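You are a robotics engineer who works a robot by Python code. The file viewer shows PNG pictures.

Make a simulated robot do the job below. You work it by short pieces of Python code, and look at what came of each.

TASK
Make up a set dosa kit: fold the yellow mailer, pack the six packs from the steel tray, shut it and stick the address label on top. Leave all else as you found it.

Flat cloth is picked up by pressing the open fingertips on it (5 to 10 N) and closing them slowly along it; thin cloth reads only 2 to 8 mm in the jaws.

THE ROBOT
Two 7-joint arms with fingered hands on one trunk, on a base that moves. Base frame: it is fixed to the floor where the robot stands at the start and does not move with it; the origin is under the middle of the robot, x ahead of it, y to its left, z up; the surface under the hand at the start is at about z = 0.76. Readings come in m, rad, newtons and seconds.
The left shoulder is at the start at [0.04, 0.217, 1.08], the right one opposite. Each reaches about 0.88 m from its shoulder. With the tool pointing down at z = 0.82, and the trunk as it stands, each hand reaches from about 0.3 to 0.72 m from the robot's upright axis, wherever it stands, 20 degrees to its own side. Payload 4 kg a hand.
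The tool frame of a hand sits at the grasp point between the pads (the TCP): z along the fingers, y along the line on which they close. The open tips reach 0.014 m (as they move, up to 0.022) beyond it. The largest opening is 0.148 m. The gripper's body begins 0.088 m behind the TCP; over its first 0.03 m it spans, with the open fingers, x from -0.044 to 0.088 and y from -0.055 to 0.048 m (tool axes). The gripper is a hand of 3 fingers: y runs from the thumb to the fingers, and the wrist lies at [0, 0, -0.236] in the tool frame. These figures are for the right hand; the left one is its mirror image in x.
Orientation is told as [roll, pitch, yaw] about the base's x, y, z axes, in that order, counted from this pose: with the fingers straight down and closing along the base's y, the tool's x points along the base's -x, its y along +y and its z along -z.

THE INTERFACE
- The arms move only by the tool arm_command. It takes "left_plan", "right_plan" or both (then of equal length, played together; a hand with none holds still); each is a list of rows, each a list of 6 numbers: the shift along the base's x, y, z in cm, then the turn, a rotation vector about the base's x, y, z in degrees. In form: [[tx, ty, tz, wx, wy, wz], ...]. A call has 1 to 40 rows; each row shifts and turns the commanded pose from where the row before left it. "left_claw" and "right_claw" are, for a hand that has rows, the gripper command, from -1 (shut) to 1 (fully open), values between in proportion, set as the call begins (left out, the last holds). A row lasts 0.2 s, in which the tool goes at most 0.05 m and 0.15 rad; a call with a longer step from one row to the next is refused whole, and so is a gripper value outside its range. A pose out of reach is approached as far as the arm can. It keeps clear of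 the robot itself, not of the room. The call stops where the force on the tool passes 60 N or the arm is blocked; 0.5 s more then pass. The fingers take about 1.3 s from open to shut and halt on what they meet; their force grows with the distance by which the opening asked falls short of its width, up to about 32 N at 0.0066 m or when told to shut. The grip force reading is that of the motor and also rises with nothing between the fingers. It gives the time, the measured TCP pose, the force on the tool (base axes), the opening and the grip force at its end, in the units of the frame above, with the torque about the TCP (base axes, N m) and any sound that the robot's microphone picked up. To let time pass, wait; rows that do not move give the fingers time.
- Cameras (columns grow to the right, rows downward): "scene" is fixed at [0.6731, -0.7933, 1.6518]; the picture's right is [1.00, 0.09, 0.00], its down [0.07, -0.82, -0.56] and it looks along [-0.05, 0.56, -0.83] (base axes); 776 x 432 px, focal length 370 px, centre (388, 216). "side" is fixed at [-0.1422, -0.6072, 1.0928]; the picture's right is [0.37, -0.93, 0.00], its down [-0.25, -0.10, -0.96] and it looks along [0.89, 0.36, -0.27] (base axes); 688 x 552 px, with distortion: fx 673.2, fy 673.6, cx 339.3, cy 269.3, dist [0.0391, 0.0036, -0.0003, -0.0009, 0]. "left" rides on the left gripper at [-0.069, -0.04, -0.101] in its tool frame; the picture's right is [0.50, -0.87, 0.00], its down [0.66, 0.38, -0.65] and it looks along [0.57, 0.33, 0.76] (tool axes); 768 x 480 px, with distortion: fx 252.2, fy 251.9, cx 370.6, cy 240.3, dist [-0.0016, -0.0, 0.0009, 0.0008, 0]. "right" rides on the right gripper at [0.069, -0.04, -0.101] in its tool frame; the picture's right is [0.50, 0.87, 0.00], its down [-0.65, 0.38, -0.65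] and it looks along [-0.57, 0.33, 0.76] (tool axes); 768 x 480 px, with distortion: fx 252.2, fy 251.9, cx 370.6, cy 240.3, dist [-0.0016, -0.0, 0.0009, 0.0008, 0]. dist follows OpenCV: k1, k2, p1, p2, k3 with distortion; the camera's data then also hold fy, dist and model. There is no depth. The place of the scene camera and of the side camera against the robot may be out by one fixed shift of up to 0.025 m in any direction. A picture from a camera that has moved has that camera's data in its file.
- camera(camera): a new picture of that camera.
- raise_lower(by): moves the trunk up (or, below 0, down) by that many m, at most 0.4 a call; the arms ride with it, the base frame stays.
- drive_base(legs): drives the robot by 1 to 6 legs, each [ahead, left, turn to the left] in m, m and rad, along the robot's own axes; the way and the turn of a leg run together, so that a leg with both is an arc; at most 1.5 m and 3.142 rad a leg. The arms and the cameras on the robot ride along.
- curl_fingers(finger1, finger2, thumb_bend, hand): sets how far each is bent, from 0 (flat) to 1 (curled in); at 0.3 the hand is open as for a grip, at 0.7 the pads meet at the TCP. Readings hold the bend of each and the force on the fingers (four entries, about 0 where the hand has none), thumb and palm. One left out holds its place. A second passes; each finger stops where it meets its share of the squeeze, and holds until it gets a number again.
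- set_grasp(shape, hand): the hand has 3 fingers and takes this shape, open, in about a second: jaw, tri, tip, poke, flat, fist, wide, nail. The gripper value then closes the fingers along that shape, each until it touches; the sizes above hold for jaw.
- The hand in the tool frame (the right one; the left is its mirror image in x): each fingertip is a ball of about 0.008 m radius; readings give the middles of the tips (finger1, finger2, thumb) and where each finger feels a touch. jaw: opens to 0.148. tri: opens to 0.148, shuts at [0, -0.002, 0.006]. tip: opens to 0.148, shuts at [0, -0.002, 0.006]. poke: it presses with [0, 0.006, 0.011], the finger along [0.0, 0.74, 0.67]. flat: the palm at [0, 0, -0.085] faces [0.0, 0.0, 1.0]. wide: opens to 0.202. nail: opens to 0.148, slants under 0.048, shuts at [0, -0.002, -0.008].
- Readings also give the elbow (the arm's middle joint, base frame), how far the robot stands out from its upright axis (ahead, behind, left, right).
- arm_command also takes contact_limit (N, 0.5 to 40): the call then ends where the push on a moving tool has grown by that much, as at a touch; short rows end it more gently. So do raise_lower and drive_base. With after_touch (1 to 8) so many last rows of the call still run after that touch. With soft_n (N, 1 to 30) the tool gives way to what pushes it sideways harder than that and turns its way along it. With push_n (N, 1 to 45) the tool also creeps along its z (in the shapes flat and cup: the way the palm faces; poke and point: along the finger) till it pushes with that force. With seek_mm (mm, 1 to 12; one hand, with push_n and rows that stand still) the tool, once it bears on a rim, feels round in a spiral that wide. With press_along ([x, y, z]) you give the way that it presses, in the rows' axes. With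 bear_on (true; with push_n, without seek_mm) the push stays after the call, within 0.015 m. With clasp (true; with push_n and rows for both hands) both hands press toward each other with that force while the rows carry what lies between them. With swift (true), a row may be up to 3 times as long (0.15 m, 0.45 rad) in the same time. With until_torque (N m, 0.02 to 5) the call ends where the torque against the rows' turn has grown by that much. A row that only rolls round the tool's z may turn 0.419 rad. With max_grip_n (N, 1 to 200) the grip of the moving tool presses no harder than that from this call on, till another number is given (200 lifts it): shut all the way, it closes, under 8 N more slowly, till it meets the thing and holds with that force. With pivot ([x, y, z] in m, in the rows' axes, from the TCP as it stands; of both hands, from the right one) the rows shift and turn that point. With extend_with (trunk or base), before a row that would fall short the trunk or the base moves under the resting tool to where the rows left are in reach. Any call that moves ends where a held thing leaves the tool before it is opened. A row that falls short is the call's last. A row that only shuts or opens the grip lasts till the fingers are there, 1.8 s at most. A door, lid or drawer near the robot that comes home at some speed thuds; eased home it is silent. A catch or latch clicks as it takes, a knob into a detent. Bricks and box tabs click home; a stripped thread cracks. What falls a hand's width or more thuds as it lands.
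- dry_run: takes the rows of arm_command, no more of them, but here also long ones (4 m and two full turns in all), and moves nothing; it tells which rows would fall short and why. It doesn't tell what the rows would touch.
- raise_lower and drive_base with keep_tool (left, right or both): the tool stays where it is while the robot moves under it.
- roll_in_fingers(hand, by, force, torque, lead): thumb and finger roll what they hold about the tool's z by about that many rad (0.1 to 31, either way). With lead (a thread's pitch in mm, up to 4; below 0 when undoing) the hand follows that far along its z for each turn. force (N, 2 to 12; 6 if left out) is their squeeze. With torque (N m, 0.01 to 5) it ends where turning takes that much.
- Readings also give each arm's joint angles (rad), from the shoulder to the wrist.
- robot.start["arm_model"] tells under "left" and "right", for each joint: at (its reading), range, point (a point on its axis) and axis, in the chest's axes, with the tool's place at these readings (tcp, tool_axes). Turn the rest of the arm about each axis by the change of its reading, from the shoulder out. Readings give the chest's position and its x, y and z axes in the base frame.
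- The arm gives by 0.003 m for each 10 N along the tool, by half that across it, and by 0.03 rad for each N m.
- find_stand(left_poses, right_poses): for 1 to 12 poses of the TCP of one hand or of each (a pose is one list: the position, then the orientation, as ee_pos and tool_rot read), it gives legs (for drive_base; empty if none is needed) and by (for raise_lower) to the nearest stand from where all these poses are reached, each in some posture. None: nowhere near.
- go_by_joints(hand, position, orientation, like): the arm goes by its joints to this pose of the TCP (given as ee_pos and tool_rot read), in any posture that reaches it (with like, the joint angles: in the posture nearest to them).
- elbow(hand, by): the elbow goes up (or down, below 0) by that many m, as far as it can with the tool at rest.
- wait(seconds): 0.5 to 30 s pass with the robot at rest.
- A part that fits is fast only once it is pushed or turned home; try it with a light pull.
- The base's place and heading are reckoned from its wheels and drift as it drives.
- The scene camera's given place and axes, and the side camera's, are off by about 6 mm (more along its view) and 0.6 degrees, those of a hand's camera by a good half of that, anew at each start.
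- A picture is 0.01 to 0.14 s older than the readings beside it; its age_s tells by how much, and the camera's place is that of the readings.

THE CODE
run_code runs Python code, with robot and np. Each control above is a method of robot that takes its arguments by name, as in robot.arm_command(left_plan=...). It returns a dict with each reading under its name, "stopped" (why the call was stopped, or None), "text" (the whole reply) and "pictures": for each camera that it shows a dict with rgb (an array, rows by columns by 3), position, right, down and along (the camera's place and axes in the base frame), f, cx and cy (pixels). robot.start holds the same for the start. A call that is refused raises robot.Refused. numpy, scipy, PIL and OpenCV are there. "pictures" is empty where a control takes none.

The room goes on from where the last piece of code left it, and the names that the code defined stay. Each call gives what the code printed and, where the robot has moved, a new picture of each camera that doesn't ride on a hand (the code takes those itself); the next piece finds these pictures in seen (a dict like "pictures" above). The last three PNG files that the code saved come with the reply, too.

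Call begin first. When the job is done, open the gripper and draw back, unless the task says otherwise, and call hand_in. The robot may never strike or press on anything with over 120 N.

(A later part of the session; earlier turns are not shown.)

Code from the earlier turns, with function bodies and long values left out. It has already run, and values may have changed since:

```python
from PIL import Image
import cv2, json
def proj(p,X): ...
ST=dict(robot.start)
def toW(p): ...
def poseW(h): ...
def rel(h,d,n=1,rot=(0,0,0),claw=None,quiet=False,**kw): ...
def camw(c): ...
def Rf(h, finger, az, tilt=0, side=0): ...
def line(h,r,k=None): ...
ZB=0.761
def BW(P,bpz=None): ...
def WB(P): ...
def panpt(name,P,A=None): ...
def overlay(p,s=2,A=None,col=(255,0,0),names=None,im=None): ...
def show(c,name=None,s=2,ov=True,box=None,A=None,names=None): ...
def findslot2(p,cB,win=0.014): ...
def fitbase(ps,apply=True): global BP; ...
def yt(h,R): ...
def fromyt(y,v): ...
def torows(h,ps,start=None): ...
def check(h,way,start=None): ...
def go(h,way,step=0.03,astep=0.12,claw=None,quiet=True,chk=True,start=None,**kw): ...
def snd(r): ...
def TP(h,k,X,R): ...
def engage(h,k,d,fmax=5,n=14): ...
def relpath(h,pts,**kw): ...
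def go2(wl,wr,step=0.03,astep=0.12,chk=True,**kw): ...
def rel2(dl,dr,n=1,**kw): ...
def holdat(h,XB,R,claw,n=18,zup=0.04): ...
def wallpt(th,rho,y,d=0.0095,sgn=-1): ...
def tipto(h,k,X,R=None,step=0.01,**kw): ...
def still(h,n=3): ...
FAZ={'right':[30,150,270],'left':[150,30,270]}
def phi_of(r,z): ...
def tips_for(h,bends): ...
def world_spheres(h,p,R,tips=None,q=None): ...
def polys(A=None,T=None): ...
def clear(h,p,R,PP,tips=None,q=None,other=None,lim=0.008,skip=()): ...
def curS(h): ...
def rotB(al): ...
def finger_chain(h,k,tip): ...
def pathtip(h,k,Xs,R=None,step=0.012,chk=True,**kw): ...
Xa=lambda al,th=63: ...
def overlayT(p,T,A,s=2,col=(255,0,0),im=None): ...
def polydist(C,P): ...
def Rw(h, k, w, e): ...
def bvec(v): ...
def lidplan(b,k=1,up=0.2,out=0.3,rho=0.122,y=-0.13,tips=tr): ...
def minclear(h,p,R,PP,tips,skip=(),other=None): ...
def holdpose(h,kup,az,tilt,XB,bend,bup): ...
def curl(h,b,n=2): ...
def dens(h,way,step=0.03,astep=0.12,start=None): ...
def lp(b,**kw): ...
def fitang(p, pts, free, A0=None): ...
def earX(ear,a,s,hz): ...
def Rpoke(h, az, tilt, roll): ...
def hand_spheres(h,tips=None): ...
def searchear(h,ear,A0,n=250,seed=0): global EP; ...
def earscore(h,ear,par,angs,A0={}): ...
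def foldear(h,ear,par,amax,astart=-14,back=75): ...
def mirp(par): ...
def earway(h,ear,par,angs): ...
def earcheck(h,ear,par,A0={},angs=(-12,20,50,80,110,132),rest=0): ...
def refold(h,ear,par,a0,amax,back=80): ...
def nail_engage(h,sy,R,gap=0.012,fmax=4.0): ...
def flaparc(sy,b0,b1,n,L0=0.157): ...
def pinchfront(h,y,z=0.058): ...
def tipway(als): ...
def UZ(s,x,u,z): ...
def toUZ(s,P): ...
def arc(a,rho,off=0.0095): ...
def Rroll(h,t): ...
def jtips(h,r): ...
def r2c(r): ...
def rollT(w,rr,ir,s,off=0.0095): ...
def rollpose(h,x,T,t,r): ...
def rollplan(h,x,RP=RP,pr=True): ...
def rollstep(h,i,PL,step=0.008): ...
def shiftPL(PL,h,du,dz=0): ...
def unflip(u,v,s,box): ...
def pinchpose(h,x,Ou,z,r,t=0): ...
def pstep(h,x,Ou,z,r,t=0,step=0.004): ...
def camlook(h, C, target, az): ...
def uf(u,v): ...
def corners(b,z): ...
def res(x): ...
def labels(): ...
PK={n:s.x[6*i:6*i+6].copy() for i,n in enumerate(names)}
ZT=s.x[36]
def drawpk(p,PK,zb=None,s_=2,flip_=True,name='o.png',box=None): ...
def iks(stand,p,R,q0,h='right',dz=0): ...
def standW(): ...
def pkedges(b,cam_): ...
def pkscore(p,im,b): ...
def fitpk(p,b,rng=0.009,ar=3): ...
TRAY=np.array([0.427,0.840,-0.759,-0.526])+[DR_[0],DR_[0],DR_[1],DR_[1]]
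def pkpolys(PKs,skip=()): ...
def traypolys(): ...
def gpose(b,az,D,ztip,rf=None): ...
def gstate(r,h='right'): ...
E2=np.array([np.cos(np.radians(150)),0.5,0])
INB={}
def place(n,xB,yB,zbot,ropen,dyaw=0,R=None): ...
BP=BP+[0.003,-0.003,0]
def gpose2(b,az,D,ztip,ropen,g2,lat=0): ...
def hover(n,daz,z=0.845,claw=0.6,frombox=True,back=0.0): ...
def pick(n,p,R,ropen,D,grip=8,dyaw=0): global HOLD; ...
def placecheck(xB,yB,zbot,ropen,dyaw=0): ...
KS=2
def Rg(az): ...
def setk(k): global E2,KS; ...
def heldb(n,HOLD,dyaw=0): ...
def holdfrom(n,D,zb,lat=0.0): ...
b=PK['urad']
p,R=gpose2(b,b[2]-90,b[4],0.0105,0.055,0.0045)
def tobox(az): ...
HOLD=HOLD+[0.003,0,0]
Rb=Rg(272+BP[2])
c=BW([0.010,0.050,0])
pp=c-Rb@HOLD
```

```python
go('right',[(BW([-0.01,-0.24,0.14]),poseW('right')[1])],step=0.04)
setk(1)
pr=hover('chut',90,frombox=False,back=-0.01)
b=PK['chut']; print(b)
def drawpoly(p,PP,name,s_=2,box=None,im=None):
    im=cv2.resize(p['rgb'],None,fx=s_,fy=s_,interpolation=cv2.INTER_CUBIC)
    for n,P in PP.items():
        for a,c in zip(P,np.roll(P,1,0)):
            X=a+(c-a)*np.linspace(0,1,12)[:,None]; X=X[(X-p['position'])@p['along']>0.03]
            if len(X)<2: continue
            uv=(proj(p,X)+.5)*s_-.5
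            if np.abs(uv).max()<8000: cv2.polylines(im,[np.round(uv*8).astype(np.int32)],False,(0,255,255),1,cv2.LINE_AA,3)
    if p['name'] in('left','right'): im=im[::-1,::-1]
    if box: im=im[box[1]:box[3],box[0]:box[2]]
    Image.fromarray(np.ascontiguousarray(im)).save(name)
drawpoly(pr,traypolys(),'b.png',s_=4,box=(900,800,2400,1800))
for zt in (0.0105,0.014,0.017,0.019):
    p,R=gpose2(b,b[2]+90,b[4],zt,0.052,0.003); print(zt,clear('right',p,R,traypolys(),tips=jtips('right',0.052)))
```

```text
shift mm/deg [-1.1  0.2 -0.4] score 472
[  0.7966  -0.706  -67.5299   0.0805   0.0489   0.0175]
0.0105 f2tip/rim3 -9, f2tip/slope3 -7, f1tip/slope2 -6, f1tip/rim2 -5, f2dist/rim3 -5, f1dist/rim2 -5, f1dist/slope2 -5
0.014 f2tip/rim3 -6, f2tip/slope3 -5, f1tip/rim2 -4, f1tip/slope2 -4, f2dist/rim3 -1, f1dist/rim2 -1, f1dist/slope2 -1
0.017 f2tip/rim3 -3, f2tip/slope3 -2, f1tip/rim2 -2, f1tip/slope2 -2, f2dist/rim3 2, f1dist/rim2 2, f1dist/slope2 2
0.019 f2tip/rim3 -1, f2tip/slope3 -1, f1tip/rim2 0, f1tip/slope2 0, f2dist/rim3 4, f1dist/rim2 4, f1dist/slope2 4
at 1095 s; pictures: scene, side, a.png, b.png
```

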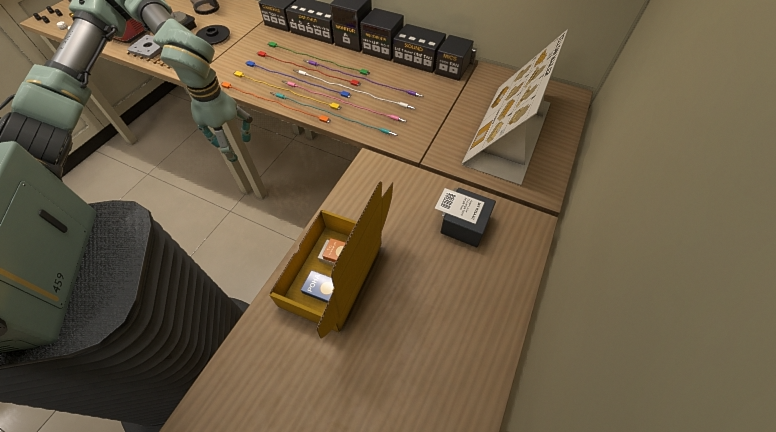

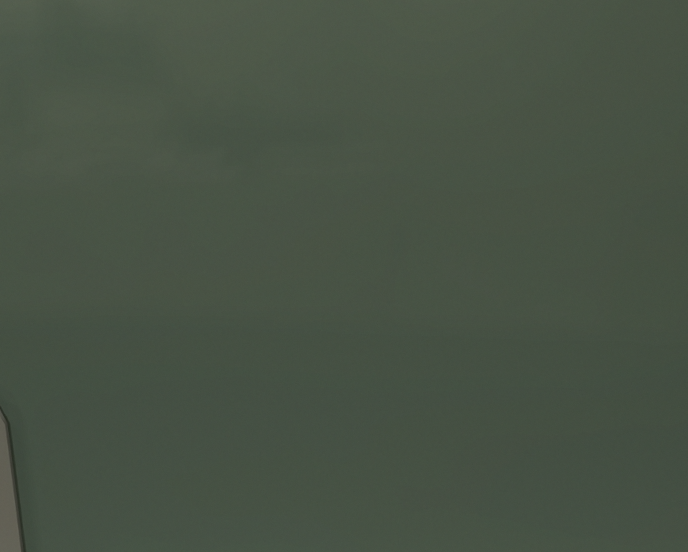

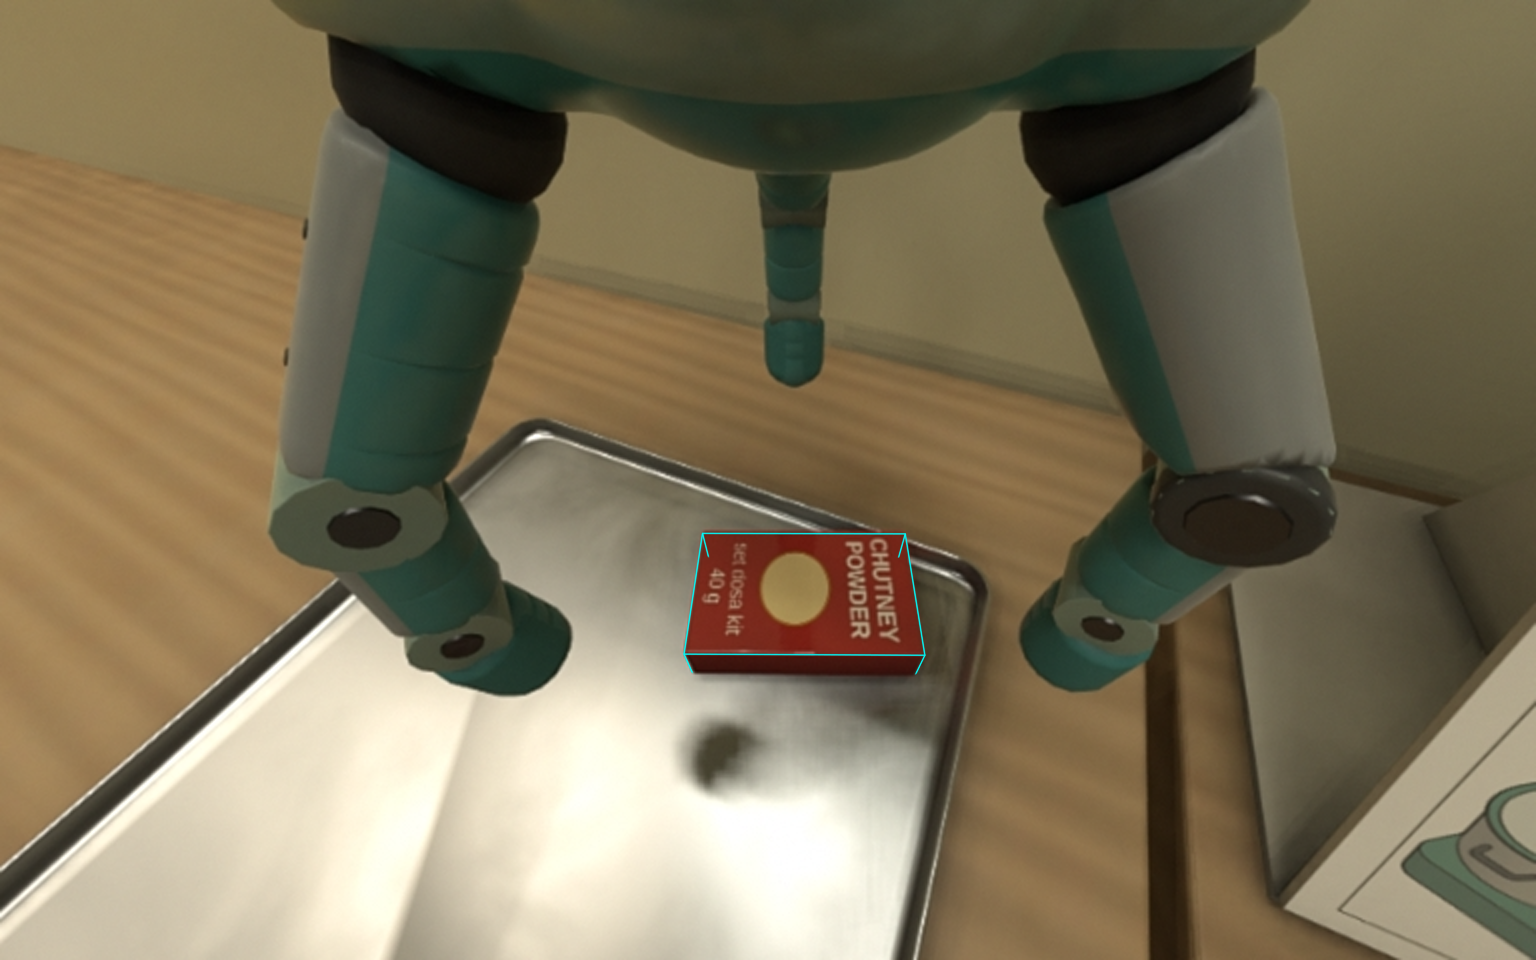

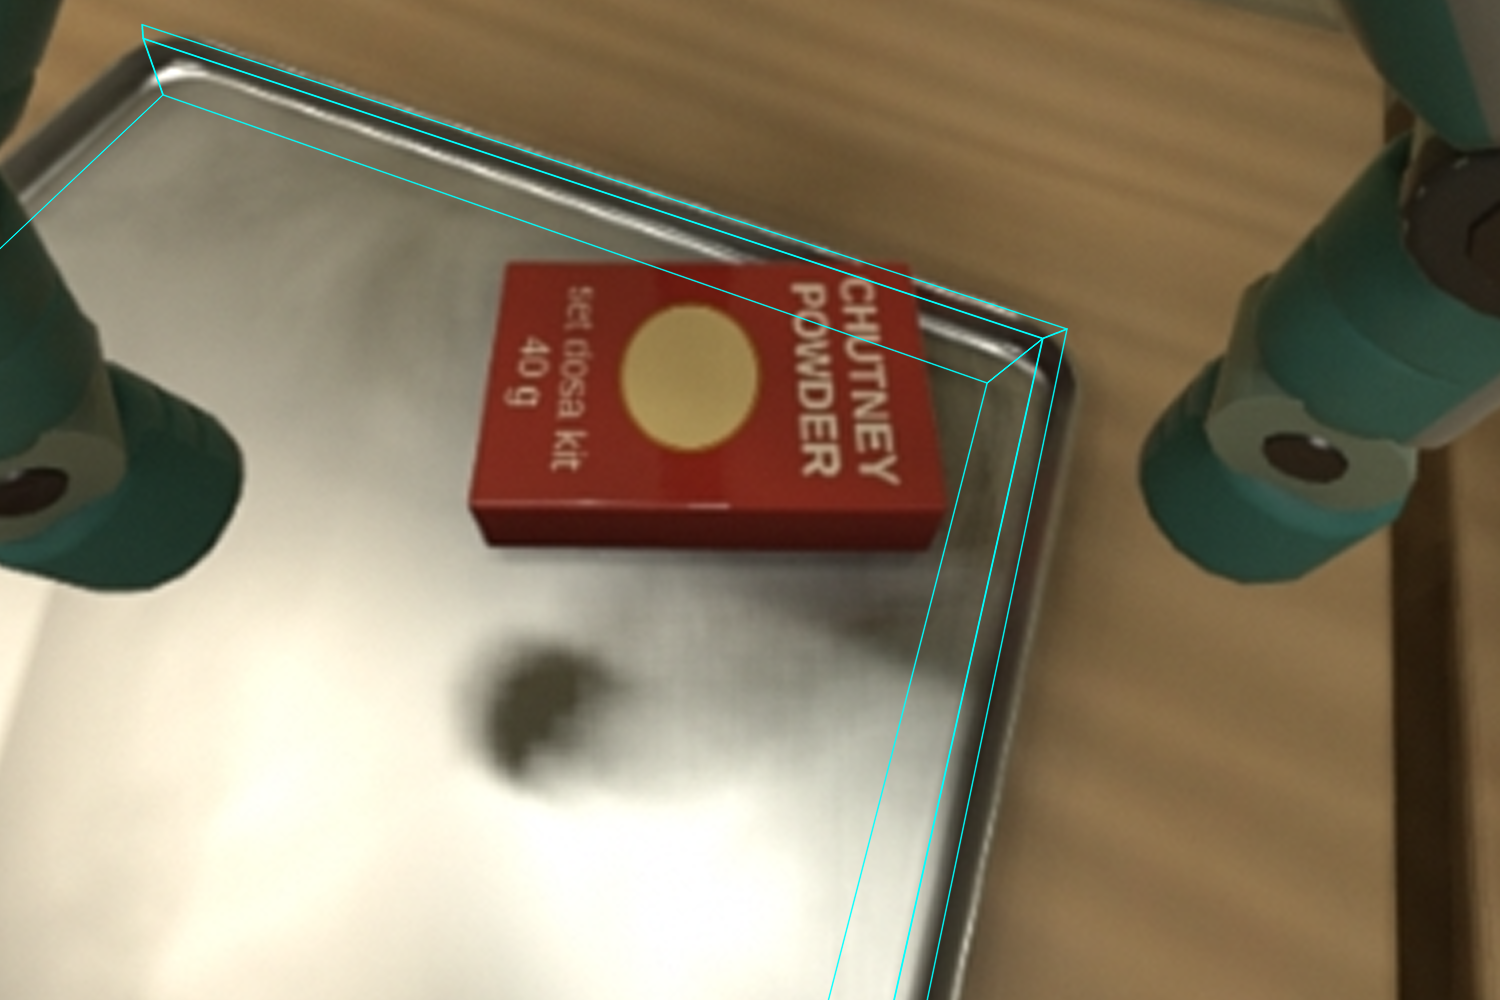

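```python
TRAY[2]-=0.004
def nudge(n,k,azpush,half,dist,ztip,gap=0.004,lat=0,R=None):
    b=PK[n]; d=np.array([np.cos(np.radians(azpush)),np.sin(np.radians(azpush)),0]); R=poseW('right')[1] if R is None else R
    X=np.array([b[0],b[1],ZT+ztip])-d*(half+0.008+gap)+lat*np.cross([0,0,1.],d)
    return X,d,R
X,d,R=nudge('chut',2,b[2]+180,b[3]/2,0.04,0.015)
p,_=TP('right',2,X,R); print(X,p,clear('right',p,R,{**traypolys(),**pkpolys(PK)}),check('right',[(p+[0,0,0.03],R),(p,R),(p+d*0.045,R)]))
```

```text
[ 0.8166 -0.7543  0.7772] [ 0.825  -0.6877  0.7836] f2tip/slope3 3, f2tip/chut_2 3, f2tip/rim3 3, f2dist/chut_2 3, f2dist/chut_top 3, f2tip/chut_top 3, f2dist/rim3 5 every row is in reach
at 1095 s; pictures: scene, side
```

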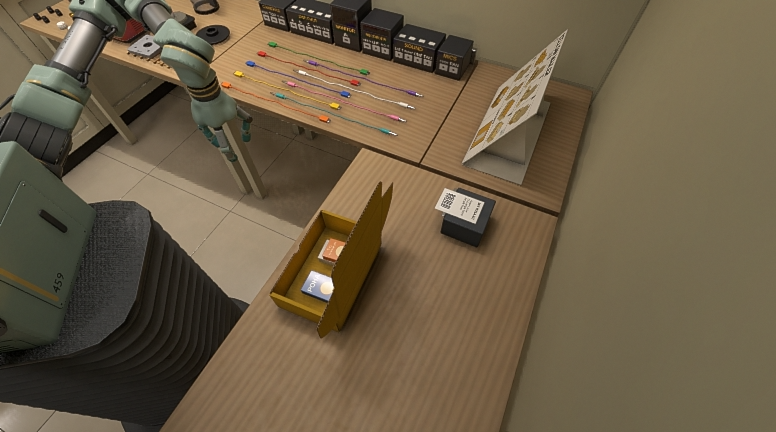

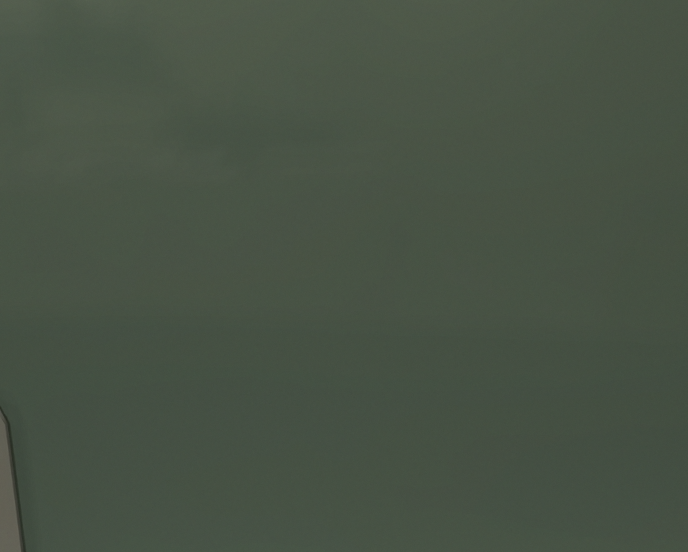

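```python
go('right',[(p+[0,0,0.025],R)]); still('right',1); e=p+[0,0,0.025]-poseW('right')[0]; print(e.round(4))
r=go('right',[(p+[e[0],e[1],0],R)],step=0.005,contact_limit=1.5); line('right',r)
if not r['stopped']:
    r=rel('right',d*0.045,n=12,contact_limit=3,quiet=True); line('right',r)
    r=rel('right',-d*0.004,n=1,quiet=True)
    r=rel('right',[0,0,0.05],n=3,quiet=True)
    PK['chut'][:2]+=d[:2]*0.040
    p_,R_=poseW('right'); go('right',[(np.array([*PK['chut'][:2],0.84])-0.01*(R_@E2),R_)]); still('right',2)
pr=camw('right'); PK['chut']=fitpk(pr,PK['chut'],rng=0.006,ar=12); drawpk(pr,PK,name='a.png')
```

```text
[-0.0017  0.0004  0.0004]
tip [[0.7704, -0.6499, 0.78], [0.8854, -0.6652, 0.7795], [0.8155, -0.7573, 0.7791]] F [-0.  -0.9  0.3] ff [0.1, 0.1, 0.0, 0.0] touch None  []
tip [[0.7528, -0.6089, 0.7801], [0.8678, -0.6243, 0.7796], [0.7979, -0.7163, 0.7792]] F [-0.9 -0.4 -0.1] ff [0.1, 0.0, 0.2, 0.1] touch None  []
shift mm/deg [ 1.  -2.1 -1. ] score 464
at 1106 s; pictures: scene, side, a.png
```

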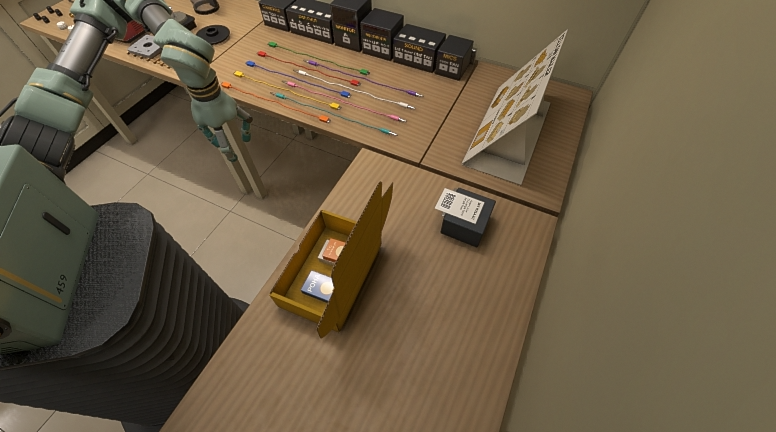

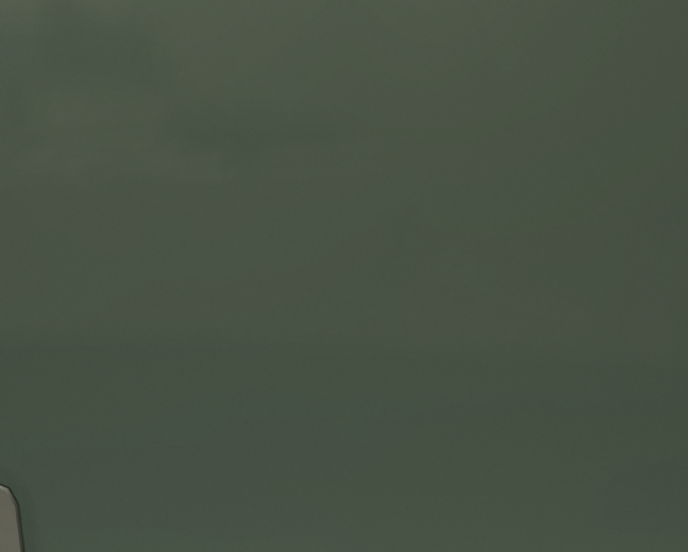

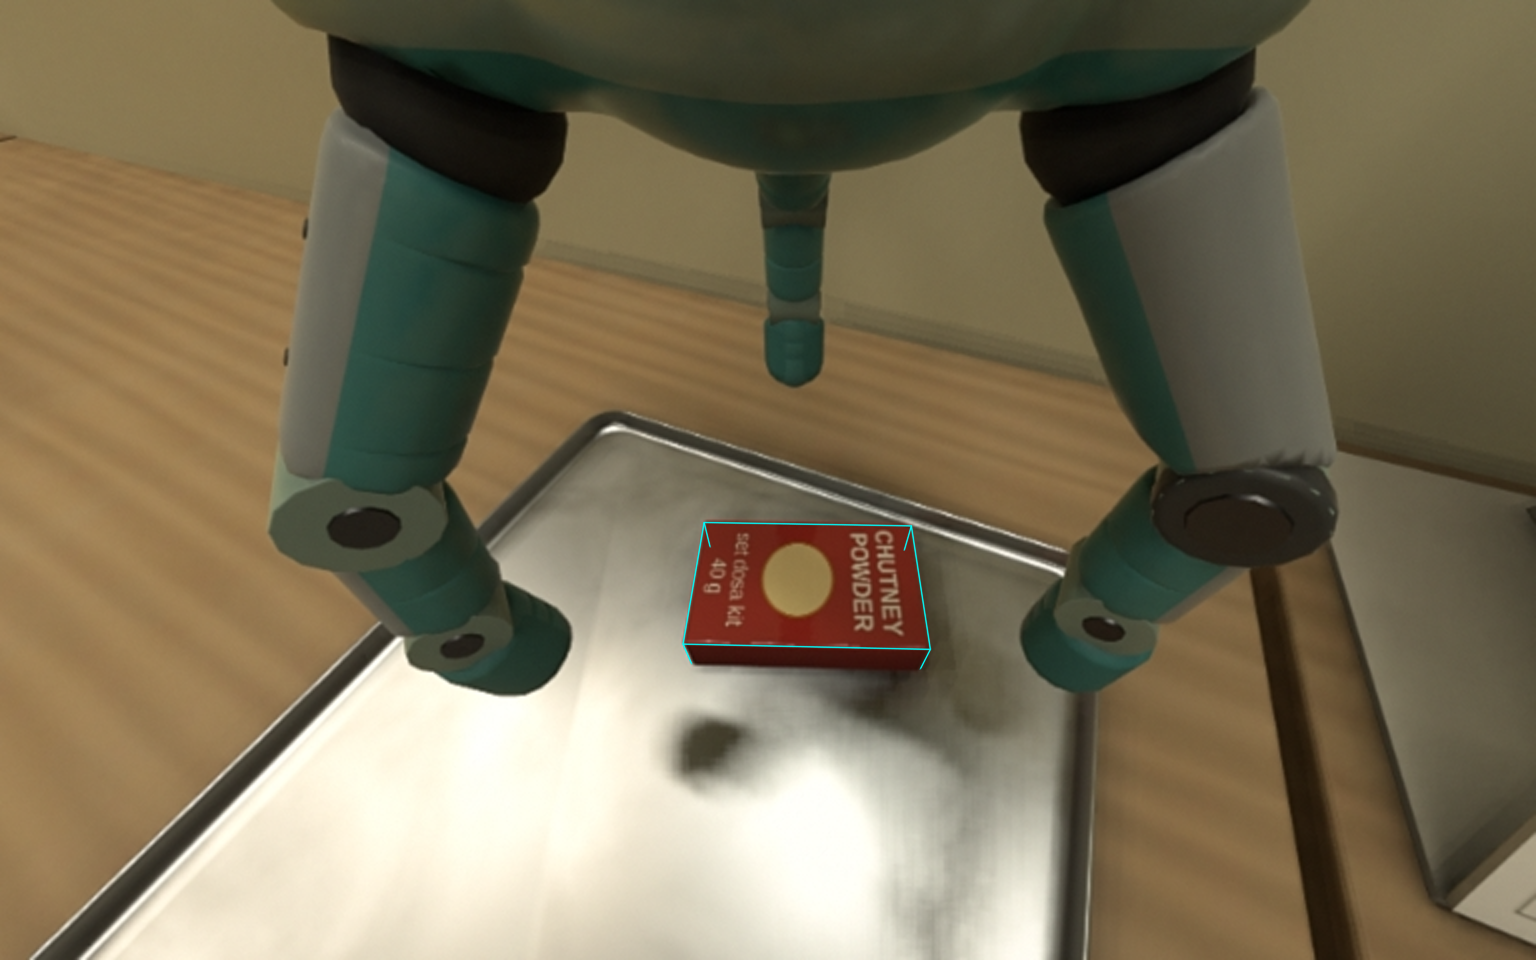

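```python
b=PK['chut']; p,R=gpose2(b,b[2]+90,b[4],0.0105,0.052,0.004); print(clear('right',p,R,{**traypolys(),**pkpolys(PK,skip=('chut',))},tips=jtips('right',0.052)))
print(pick('chut',p,R,0.052,b[4]))
s_=placecheck(0.010,-0.0432,0.7625+0.0209,0.052,dyaw=0)
```

```text
f0tip/table 5, f1tip/table 5, f2tip/table 5, f1tip/slope2 5, f1dist/slope2 6, f1dist/rim2 6, f1tip/rim2 8
err [-0.0004  0.0008  0.0007]
tip [[0.7243, -0.6419, 0.7719], [0.8141, -0.6563, 0.7726], [0.7571, -0.7268, 0.7727]] F [0.1 0.4 0.4] ff [0.0, 0.0, 0.0, 0.1] touch None stop []
False
0.0 f1dist/urad_1 -8, f1dist/urad_top -8, f1tip/urad_1 -4, f1tip/rice_3 0, f1tip/rice_top 0, f2tip/poha_top 1, f0tip/poha_0 1
at 1109 s; pictures: scene, side
```

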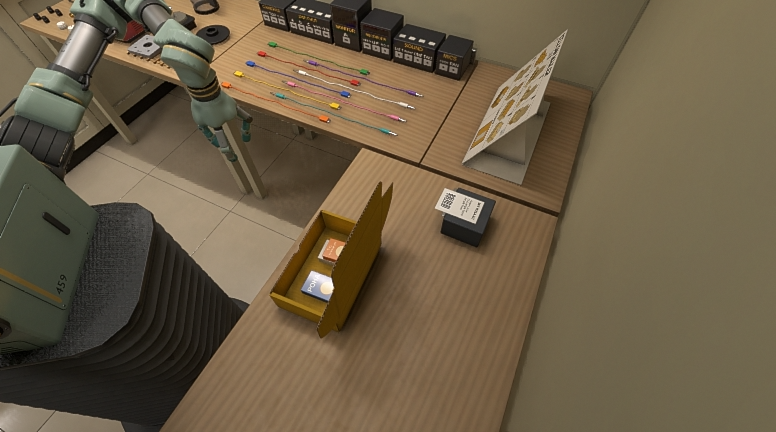

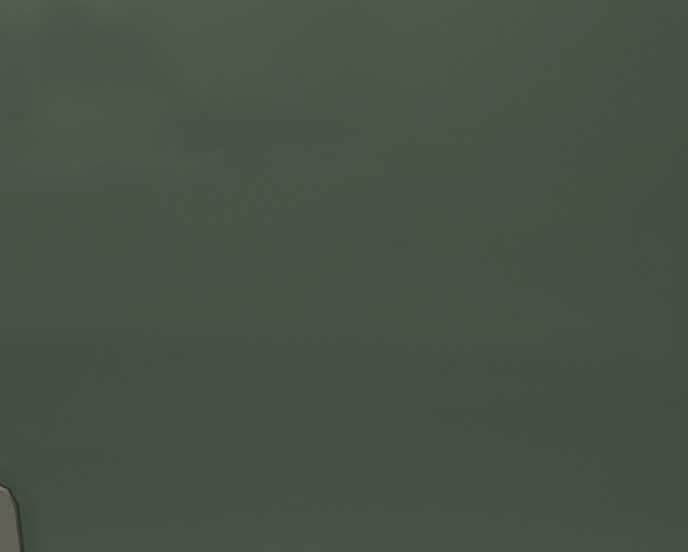

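```python
def closelift(n,D,grip=8,dyaw=0):
    global HOLD
    r=rel('right',[0,0,0],n=1,claw=-1,max_grip_n=grip,quiet=True); gstate(r)
    r=still('right'); gstate(r)
    zb=poseW('right')[0][2]-ZT
    r=rel('right',[0,0,0.024],n=5,quiet=True); gstate(r)
    if r['stopped']: return False
    r=rel('right',[0,0,0.04],n=3,quiet=True); r=still('right'); gstate(r)
    HOLD=holdfrom(n,D,zb); hb=heldb(n,HOLD,dyaw); pr=camw('right'); h2=fitpk(pr,hb,rng=0.003); drawpk(pr,{'h':h2},name='a.png')
    pp,RR=poseW('right'); HOLD=RR.T@(np.array([h2[0],h2[1],h2[6]])-pp); print(HOLD); return True
pr=camw('right'); b2=fitpk(pr,PK['chut'],rng=0.003); drawpk(pr,PK,name='b.png')
if np.linalg.norm(b2[:2]-PK['chut'][:2])<0.004: print(closelift('chut',b[4]))
s_=placecheck(0.010,-0.0432,0.7625+0.0209,0.052,dyaw=0)
```

```text
shift mm/deg [0.4 0.5 0.1] score 393
r [0.0347 0.0447 0.039 ] z [0.0057 0.0052 0.0058] ff [1.1, 1.7, 0.0, 0.1, 0.6, 0.1] w 0.0626 F [-0.1  0.1  0.2] 
r [0.0298 0.0447 0.0329] z [0.0049 0.0065 0.004 ] ff [5.6, 10.0, 0.0, 0.1, 4.3, 0.0] w 0.0574 F [-0.4 -0.1 -0.2] 
r [0.0287 0.0444 0.0326] z [0.0043 0.0066 0.0057] ff [5.0, 8.5, 0.0, 0.0, 3.6, 0.0] w 0.0568 F [-0.6  0.6 -0.1] 
r [0.0288 0.0453 0.0316] z [0.0038 0.0062 0.0043] ff [6.1, 10.3, 0.0, 0.1, 4.1, 0.1] w 0.0563 F [-0.1 -0.4 -0.4] 
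shift mm/deg [ 1.8 -3.4  0.8] score 402
[-0.015   0.0042  0.0167]
True
0.0 f1tip/poha_top 5, f1tip/poha_1 5, f2tip/poha_3 8, f2tip/poha_top 8, f0tip/poha_3 8, f0tip/poha_top 8, f1dist/poha_top 9
at 1115 s; pictures: scene, side, b.png, a.png
```

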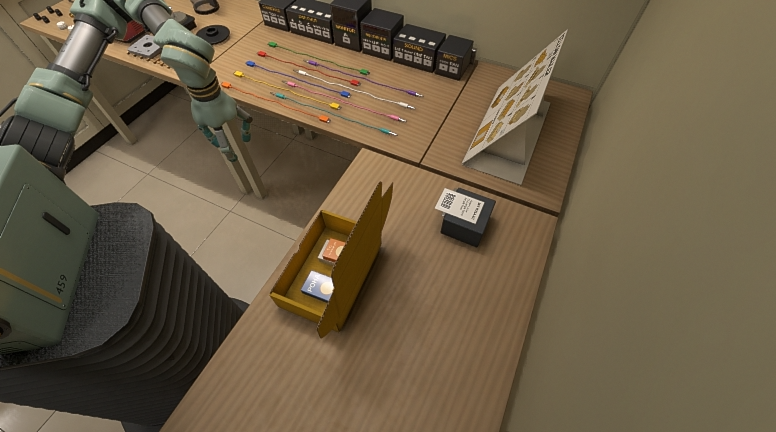

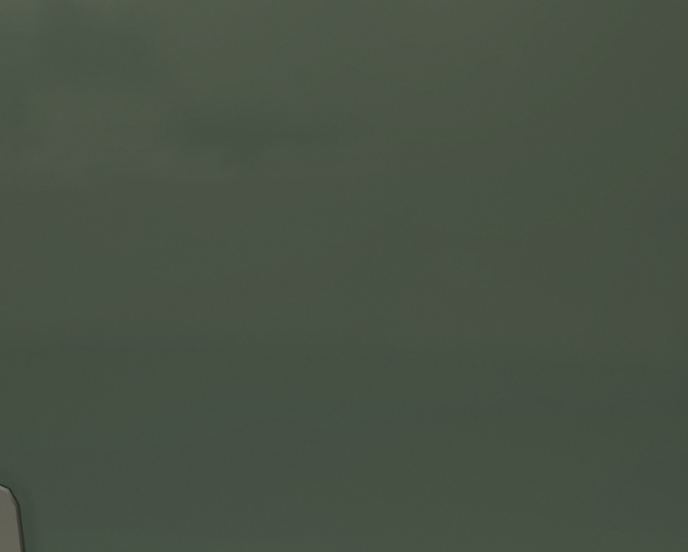

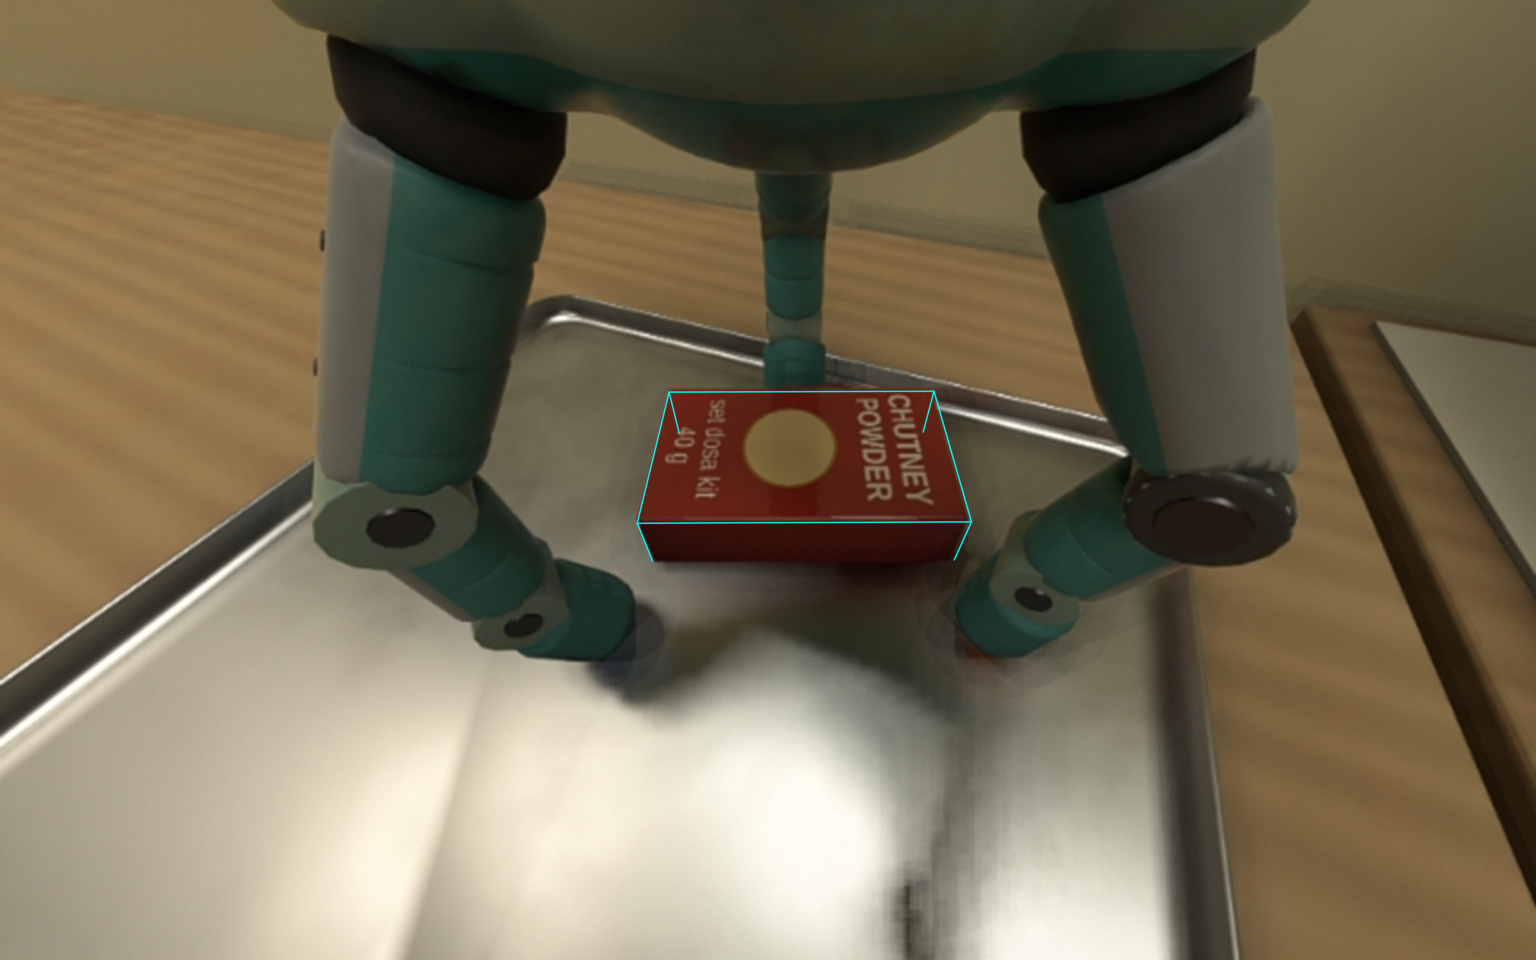

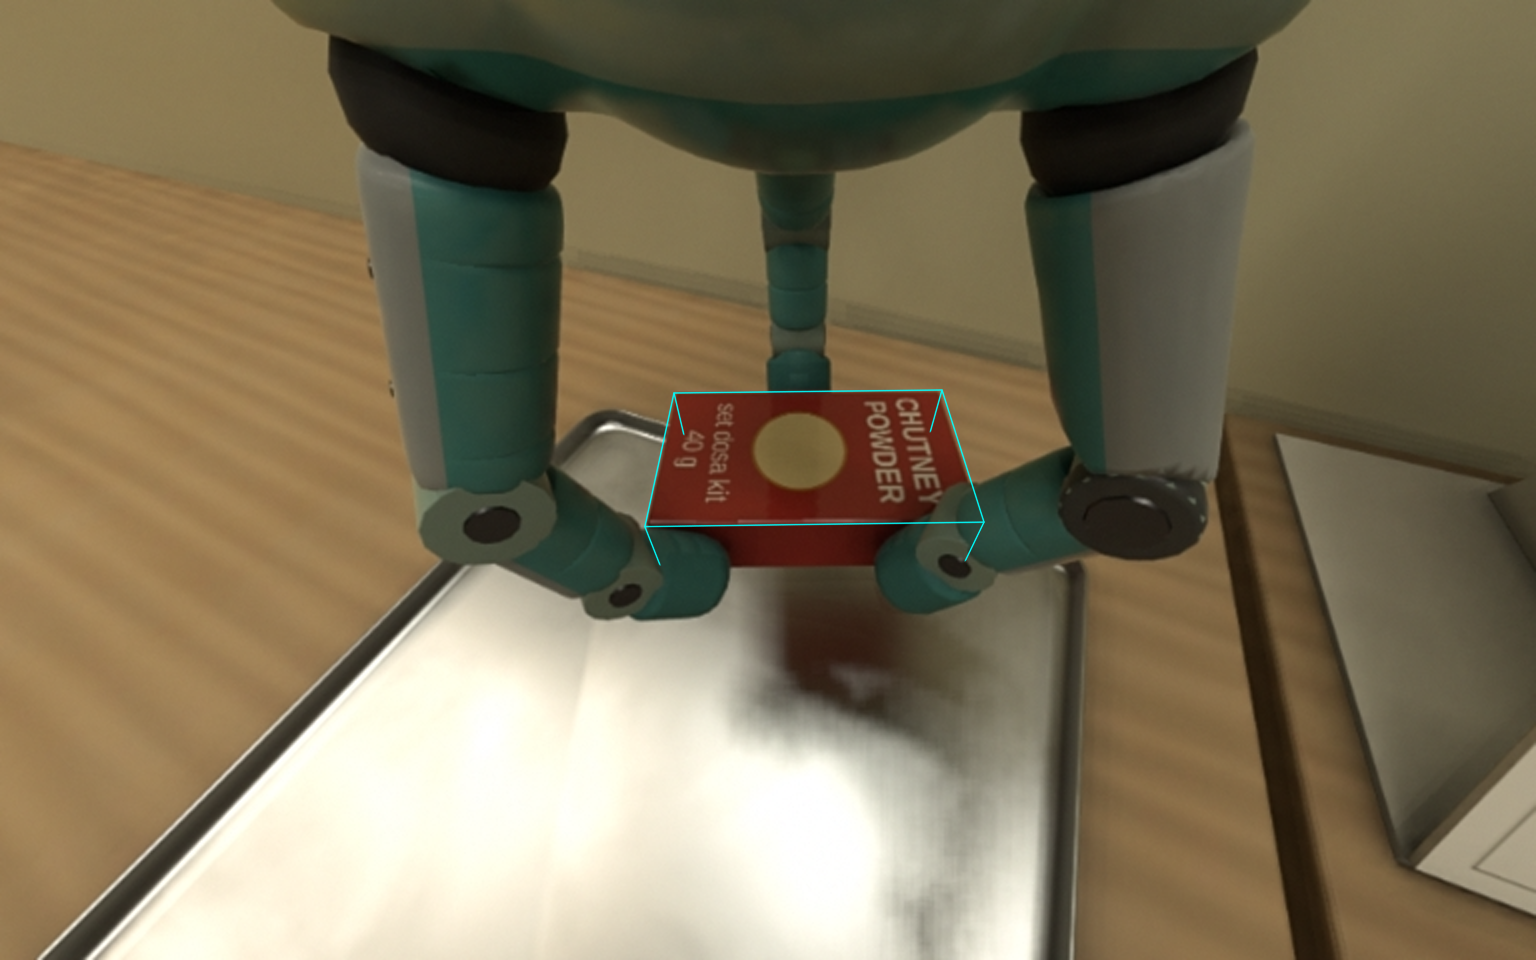

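```python
tobox(90+BP[2])
pr=place('chut',0.011,-0.045,0.7625+0.0209,0.051,dyaw=-0.8); del PK['chut']
import shutil; shutil.copy('a.png','c.png')
go('right',[(BW([-0.01,-0.24,0.14]),poseW('right')[1])],step=0.04)
R=Rg(180); way=[(np.array([0.53,-0.50,0.90]),Rg(140)),(np.array([0.50,-0.635,0.855]),R)]
print(check('right',way))
```

```text
r [0.0287 0.0438 0.0322] z [0.0035 0.0067 0.0056] ff [4.9, 9.3, 0.1, 0.0, 4.4, 0.0] w 0.0566 F [-0.4 -0.8 -0.6] 
r [0.0282 0.0447 0.0307] z [0.0036 0.0062 0.0051] ff [4.9, 8.6, 0.0, 0.0, 3.8, 0.0] w 0.0558 F [ 0.5  0.2 -1.1] 
r [0.0276 0.0447 0.0307] z [0.0056 0.0055 0.0051] ff [5.1, 9.8, 0.0, 0.0, 5.0, 0.0] w 0.0557 F [-0.8  0.9 -0.1] stopped in row 8 (right hand): the force on the tool changed by as much as was asked; the commanded pose now lies on the row's line, as far along as the tool got
dz [-0.0009  0.0003 -0.0005]
r [0.0505 0.052  0.0501] z [0.0058 0.0056 0.0055] ff [0.0, 0.0, 0.1, 0.0, 0.0, 0.0] w 0.0853 F [-0.1 -0.   0.2] 
r [0.0505 0.052  0.0501] z [0.0058 0.0056 0.0055] ff [0.0, 0.1, 0.1, 0.0, 0.0, 0.0] w 0.0851 F [ 0.4 -1.   0.1] 
shift mm/deg [2.5 0.8 0.5] score 449
[ 0.0128 -0.044   0.    ] -0.6
every row is in reach
at 1134 s; pictures: scene, side, a.png, c.png
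```

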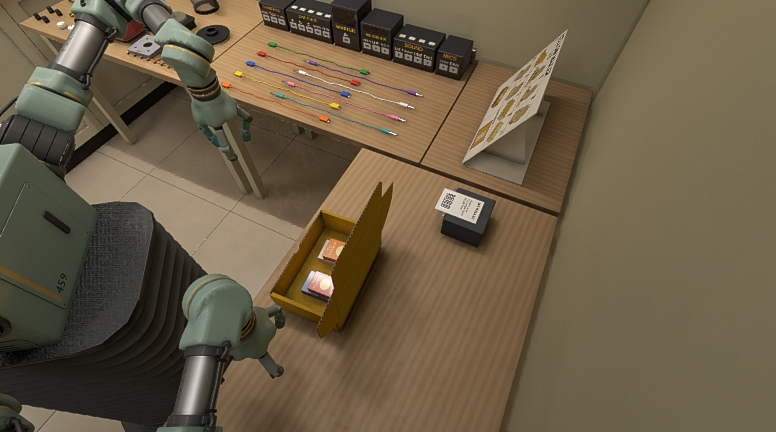

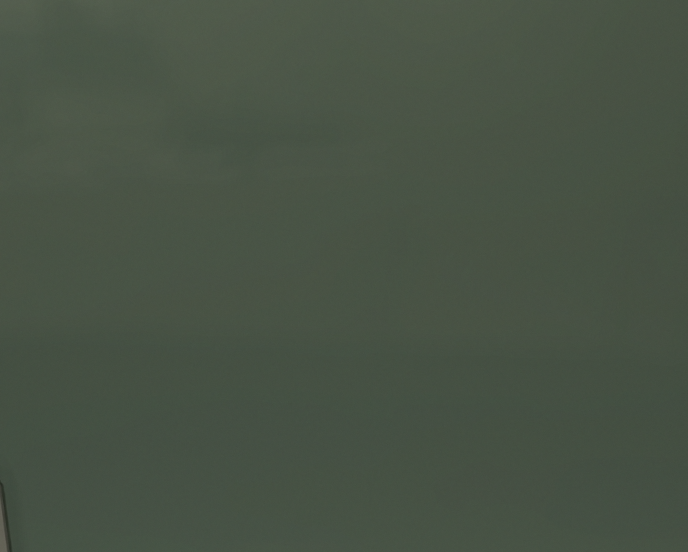

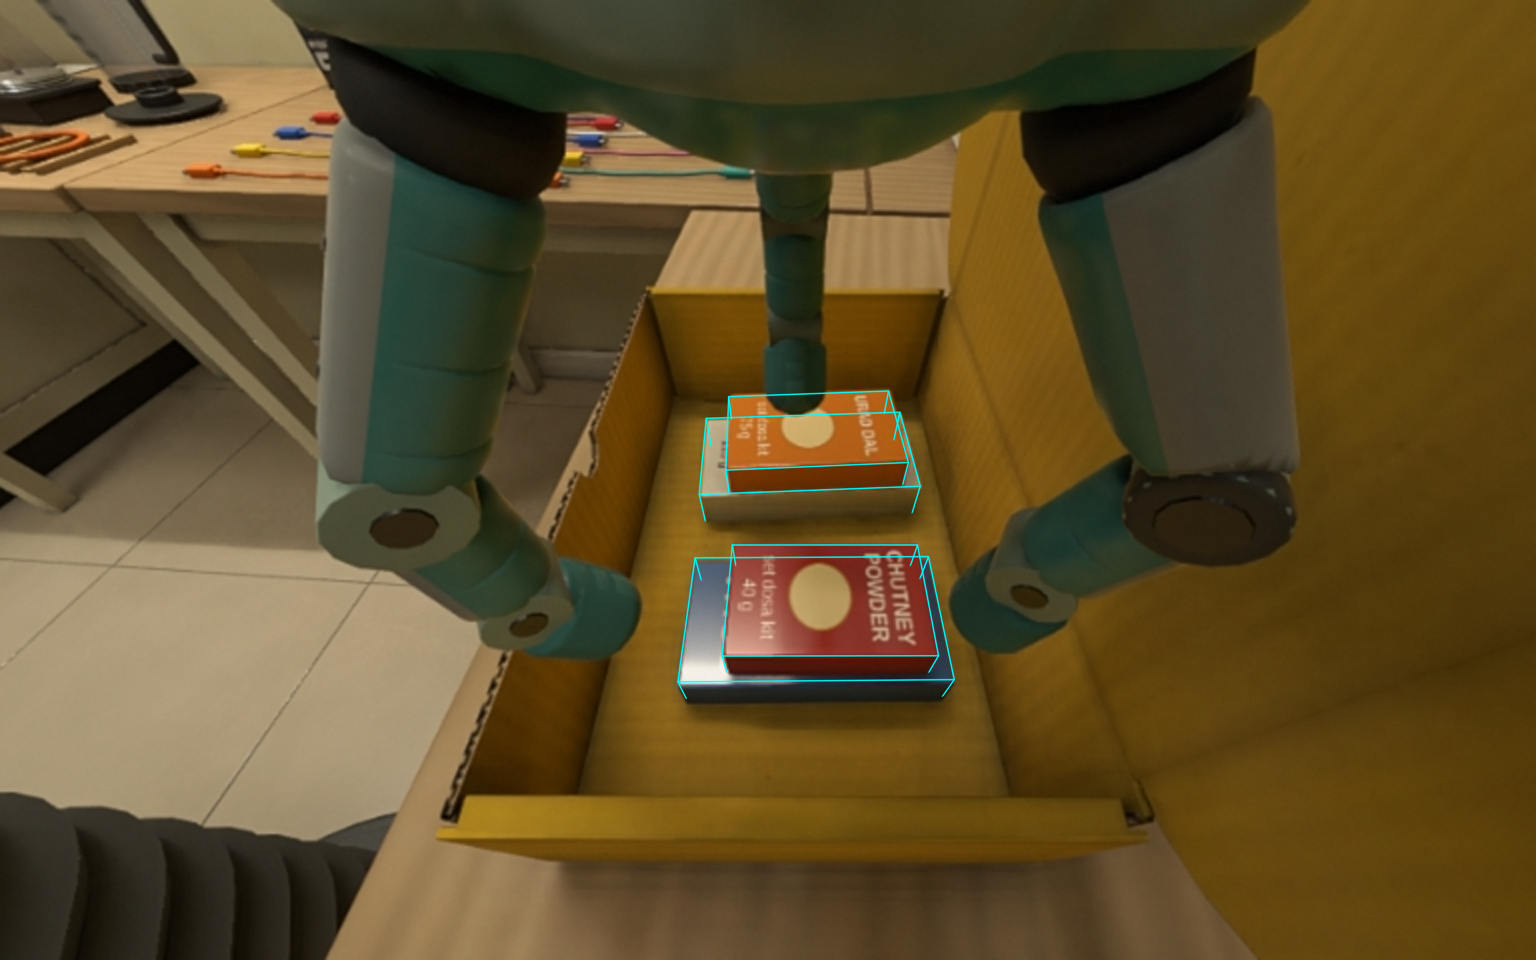

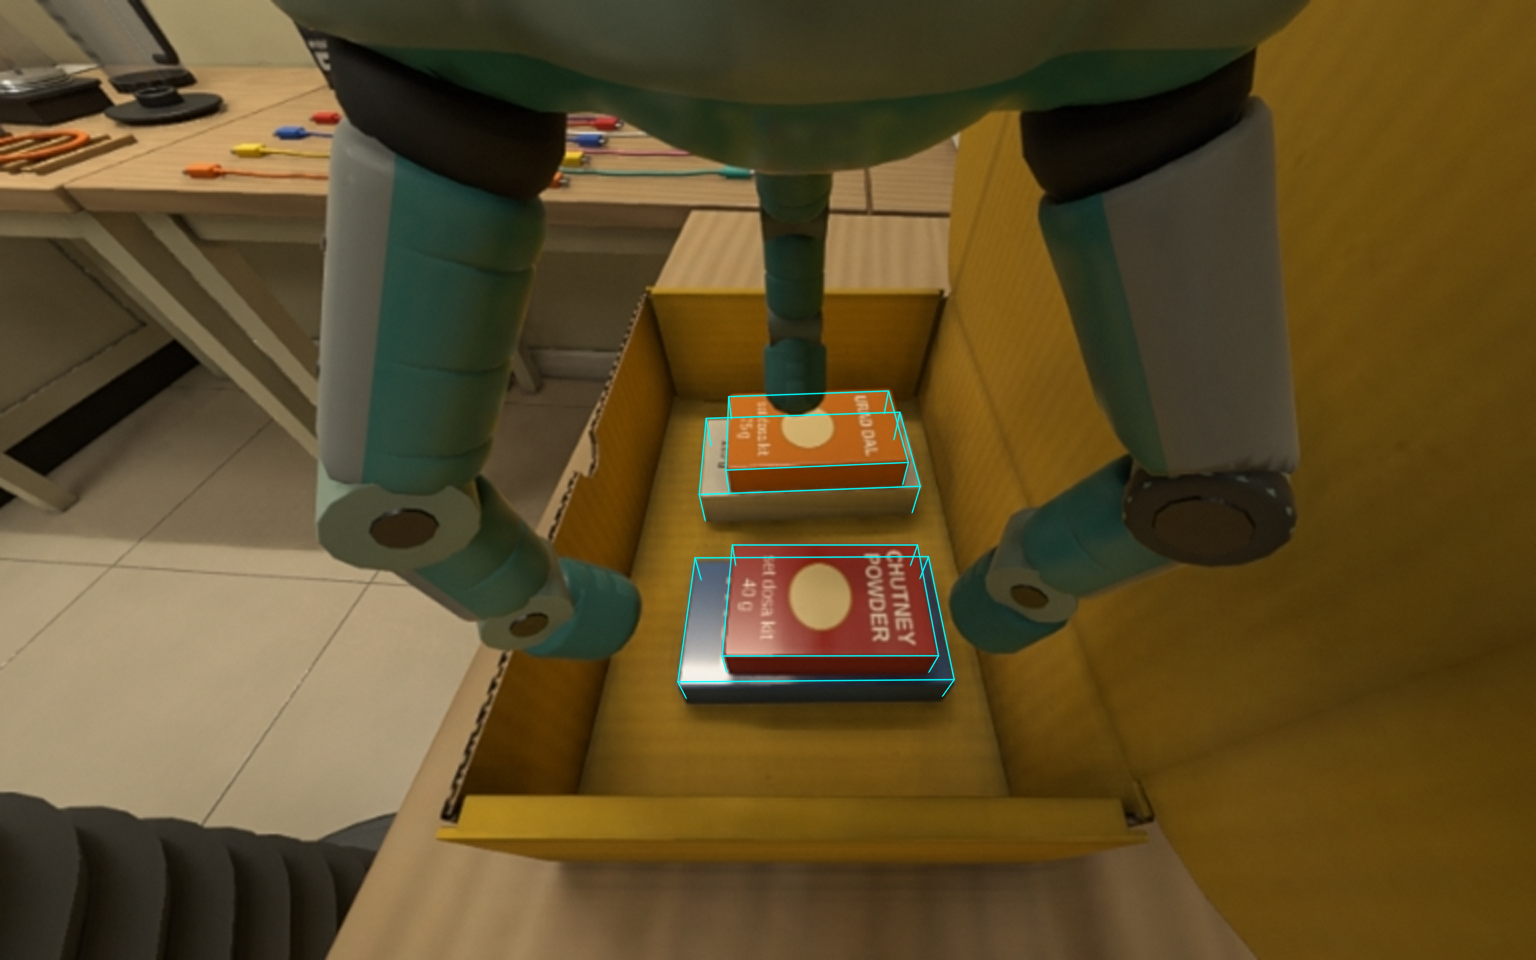

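```python
go('right',way,step=0.04,claw=0.7); still('right',2); print(ST['right_joint angles'],toW(ST['right_elbow']))
pr=camw('right')
for n in ('salt','fenu'): PK[n]=fitpk(pr,PK[n],rng=0.006); print(PK[n])
drawpoly(pr,{**traypolys(),**{k:v for k,v in pkpolys(PK).items() if 'top' in k}},'b.png',s_=3,box=(500,500,1900,1300)); show(pr,'a.png',ov=False)
```

```text
[1.494, 1.974, -1.7, 2.349, -2.197, 1.682, -0.555] [ 0.3242 -0.8489  1.1427]
shift mm/deg [-1.2  1.5 -0.2] score 380
[   0.469    -0.584  -107.1964    0.0576    0.0392    0.0127]
shift mm/deg [-1.7  1.   0.7] score 565
[  0.4629  -0.679  -72.7731   0.0648   0.0394   0.0128]
at 1139 s; pictures: scene, side, b.png, a.png
```

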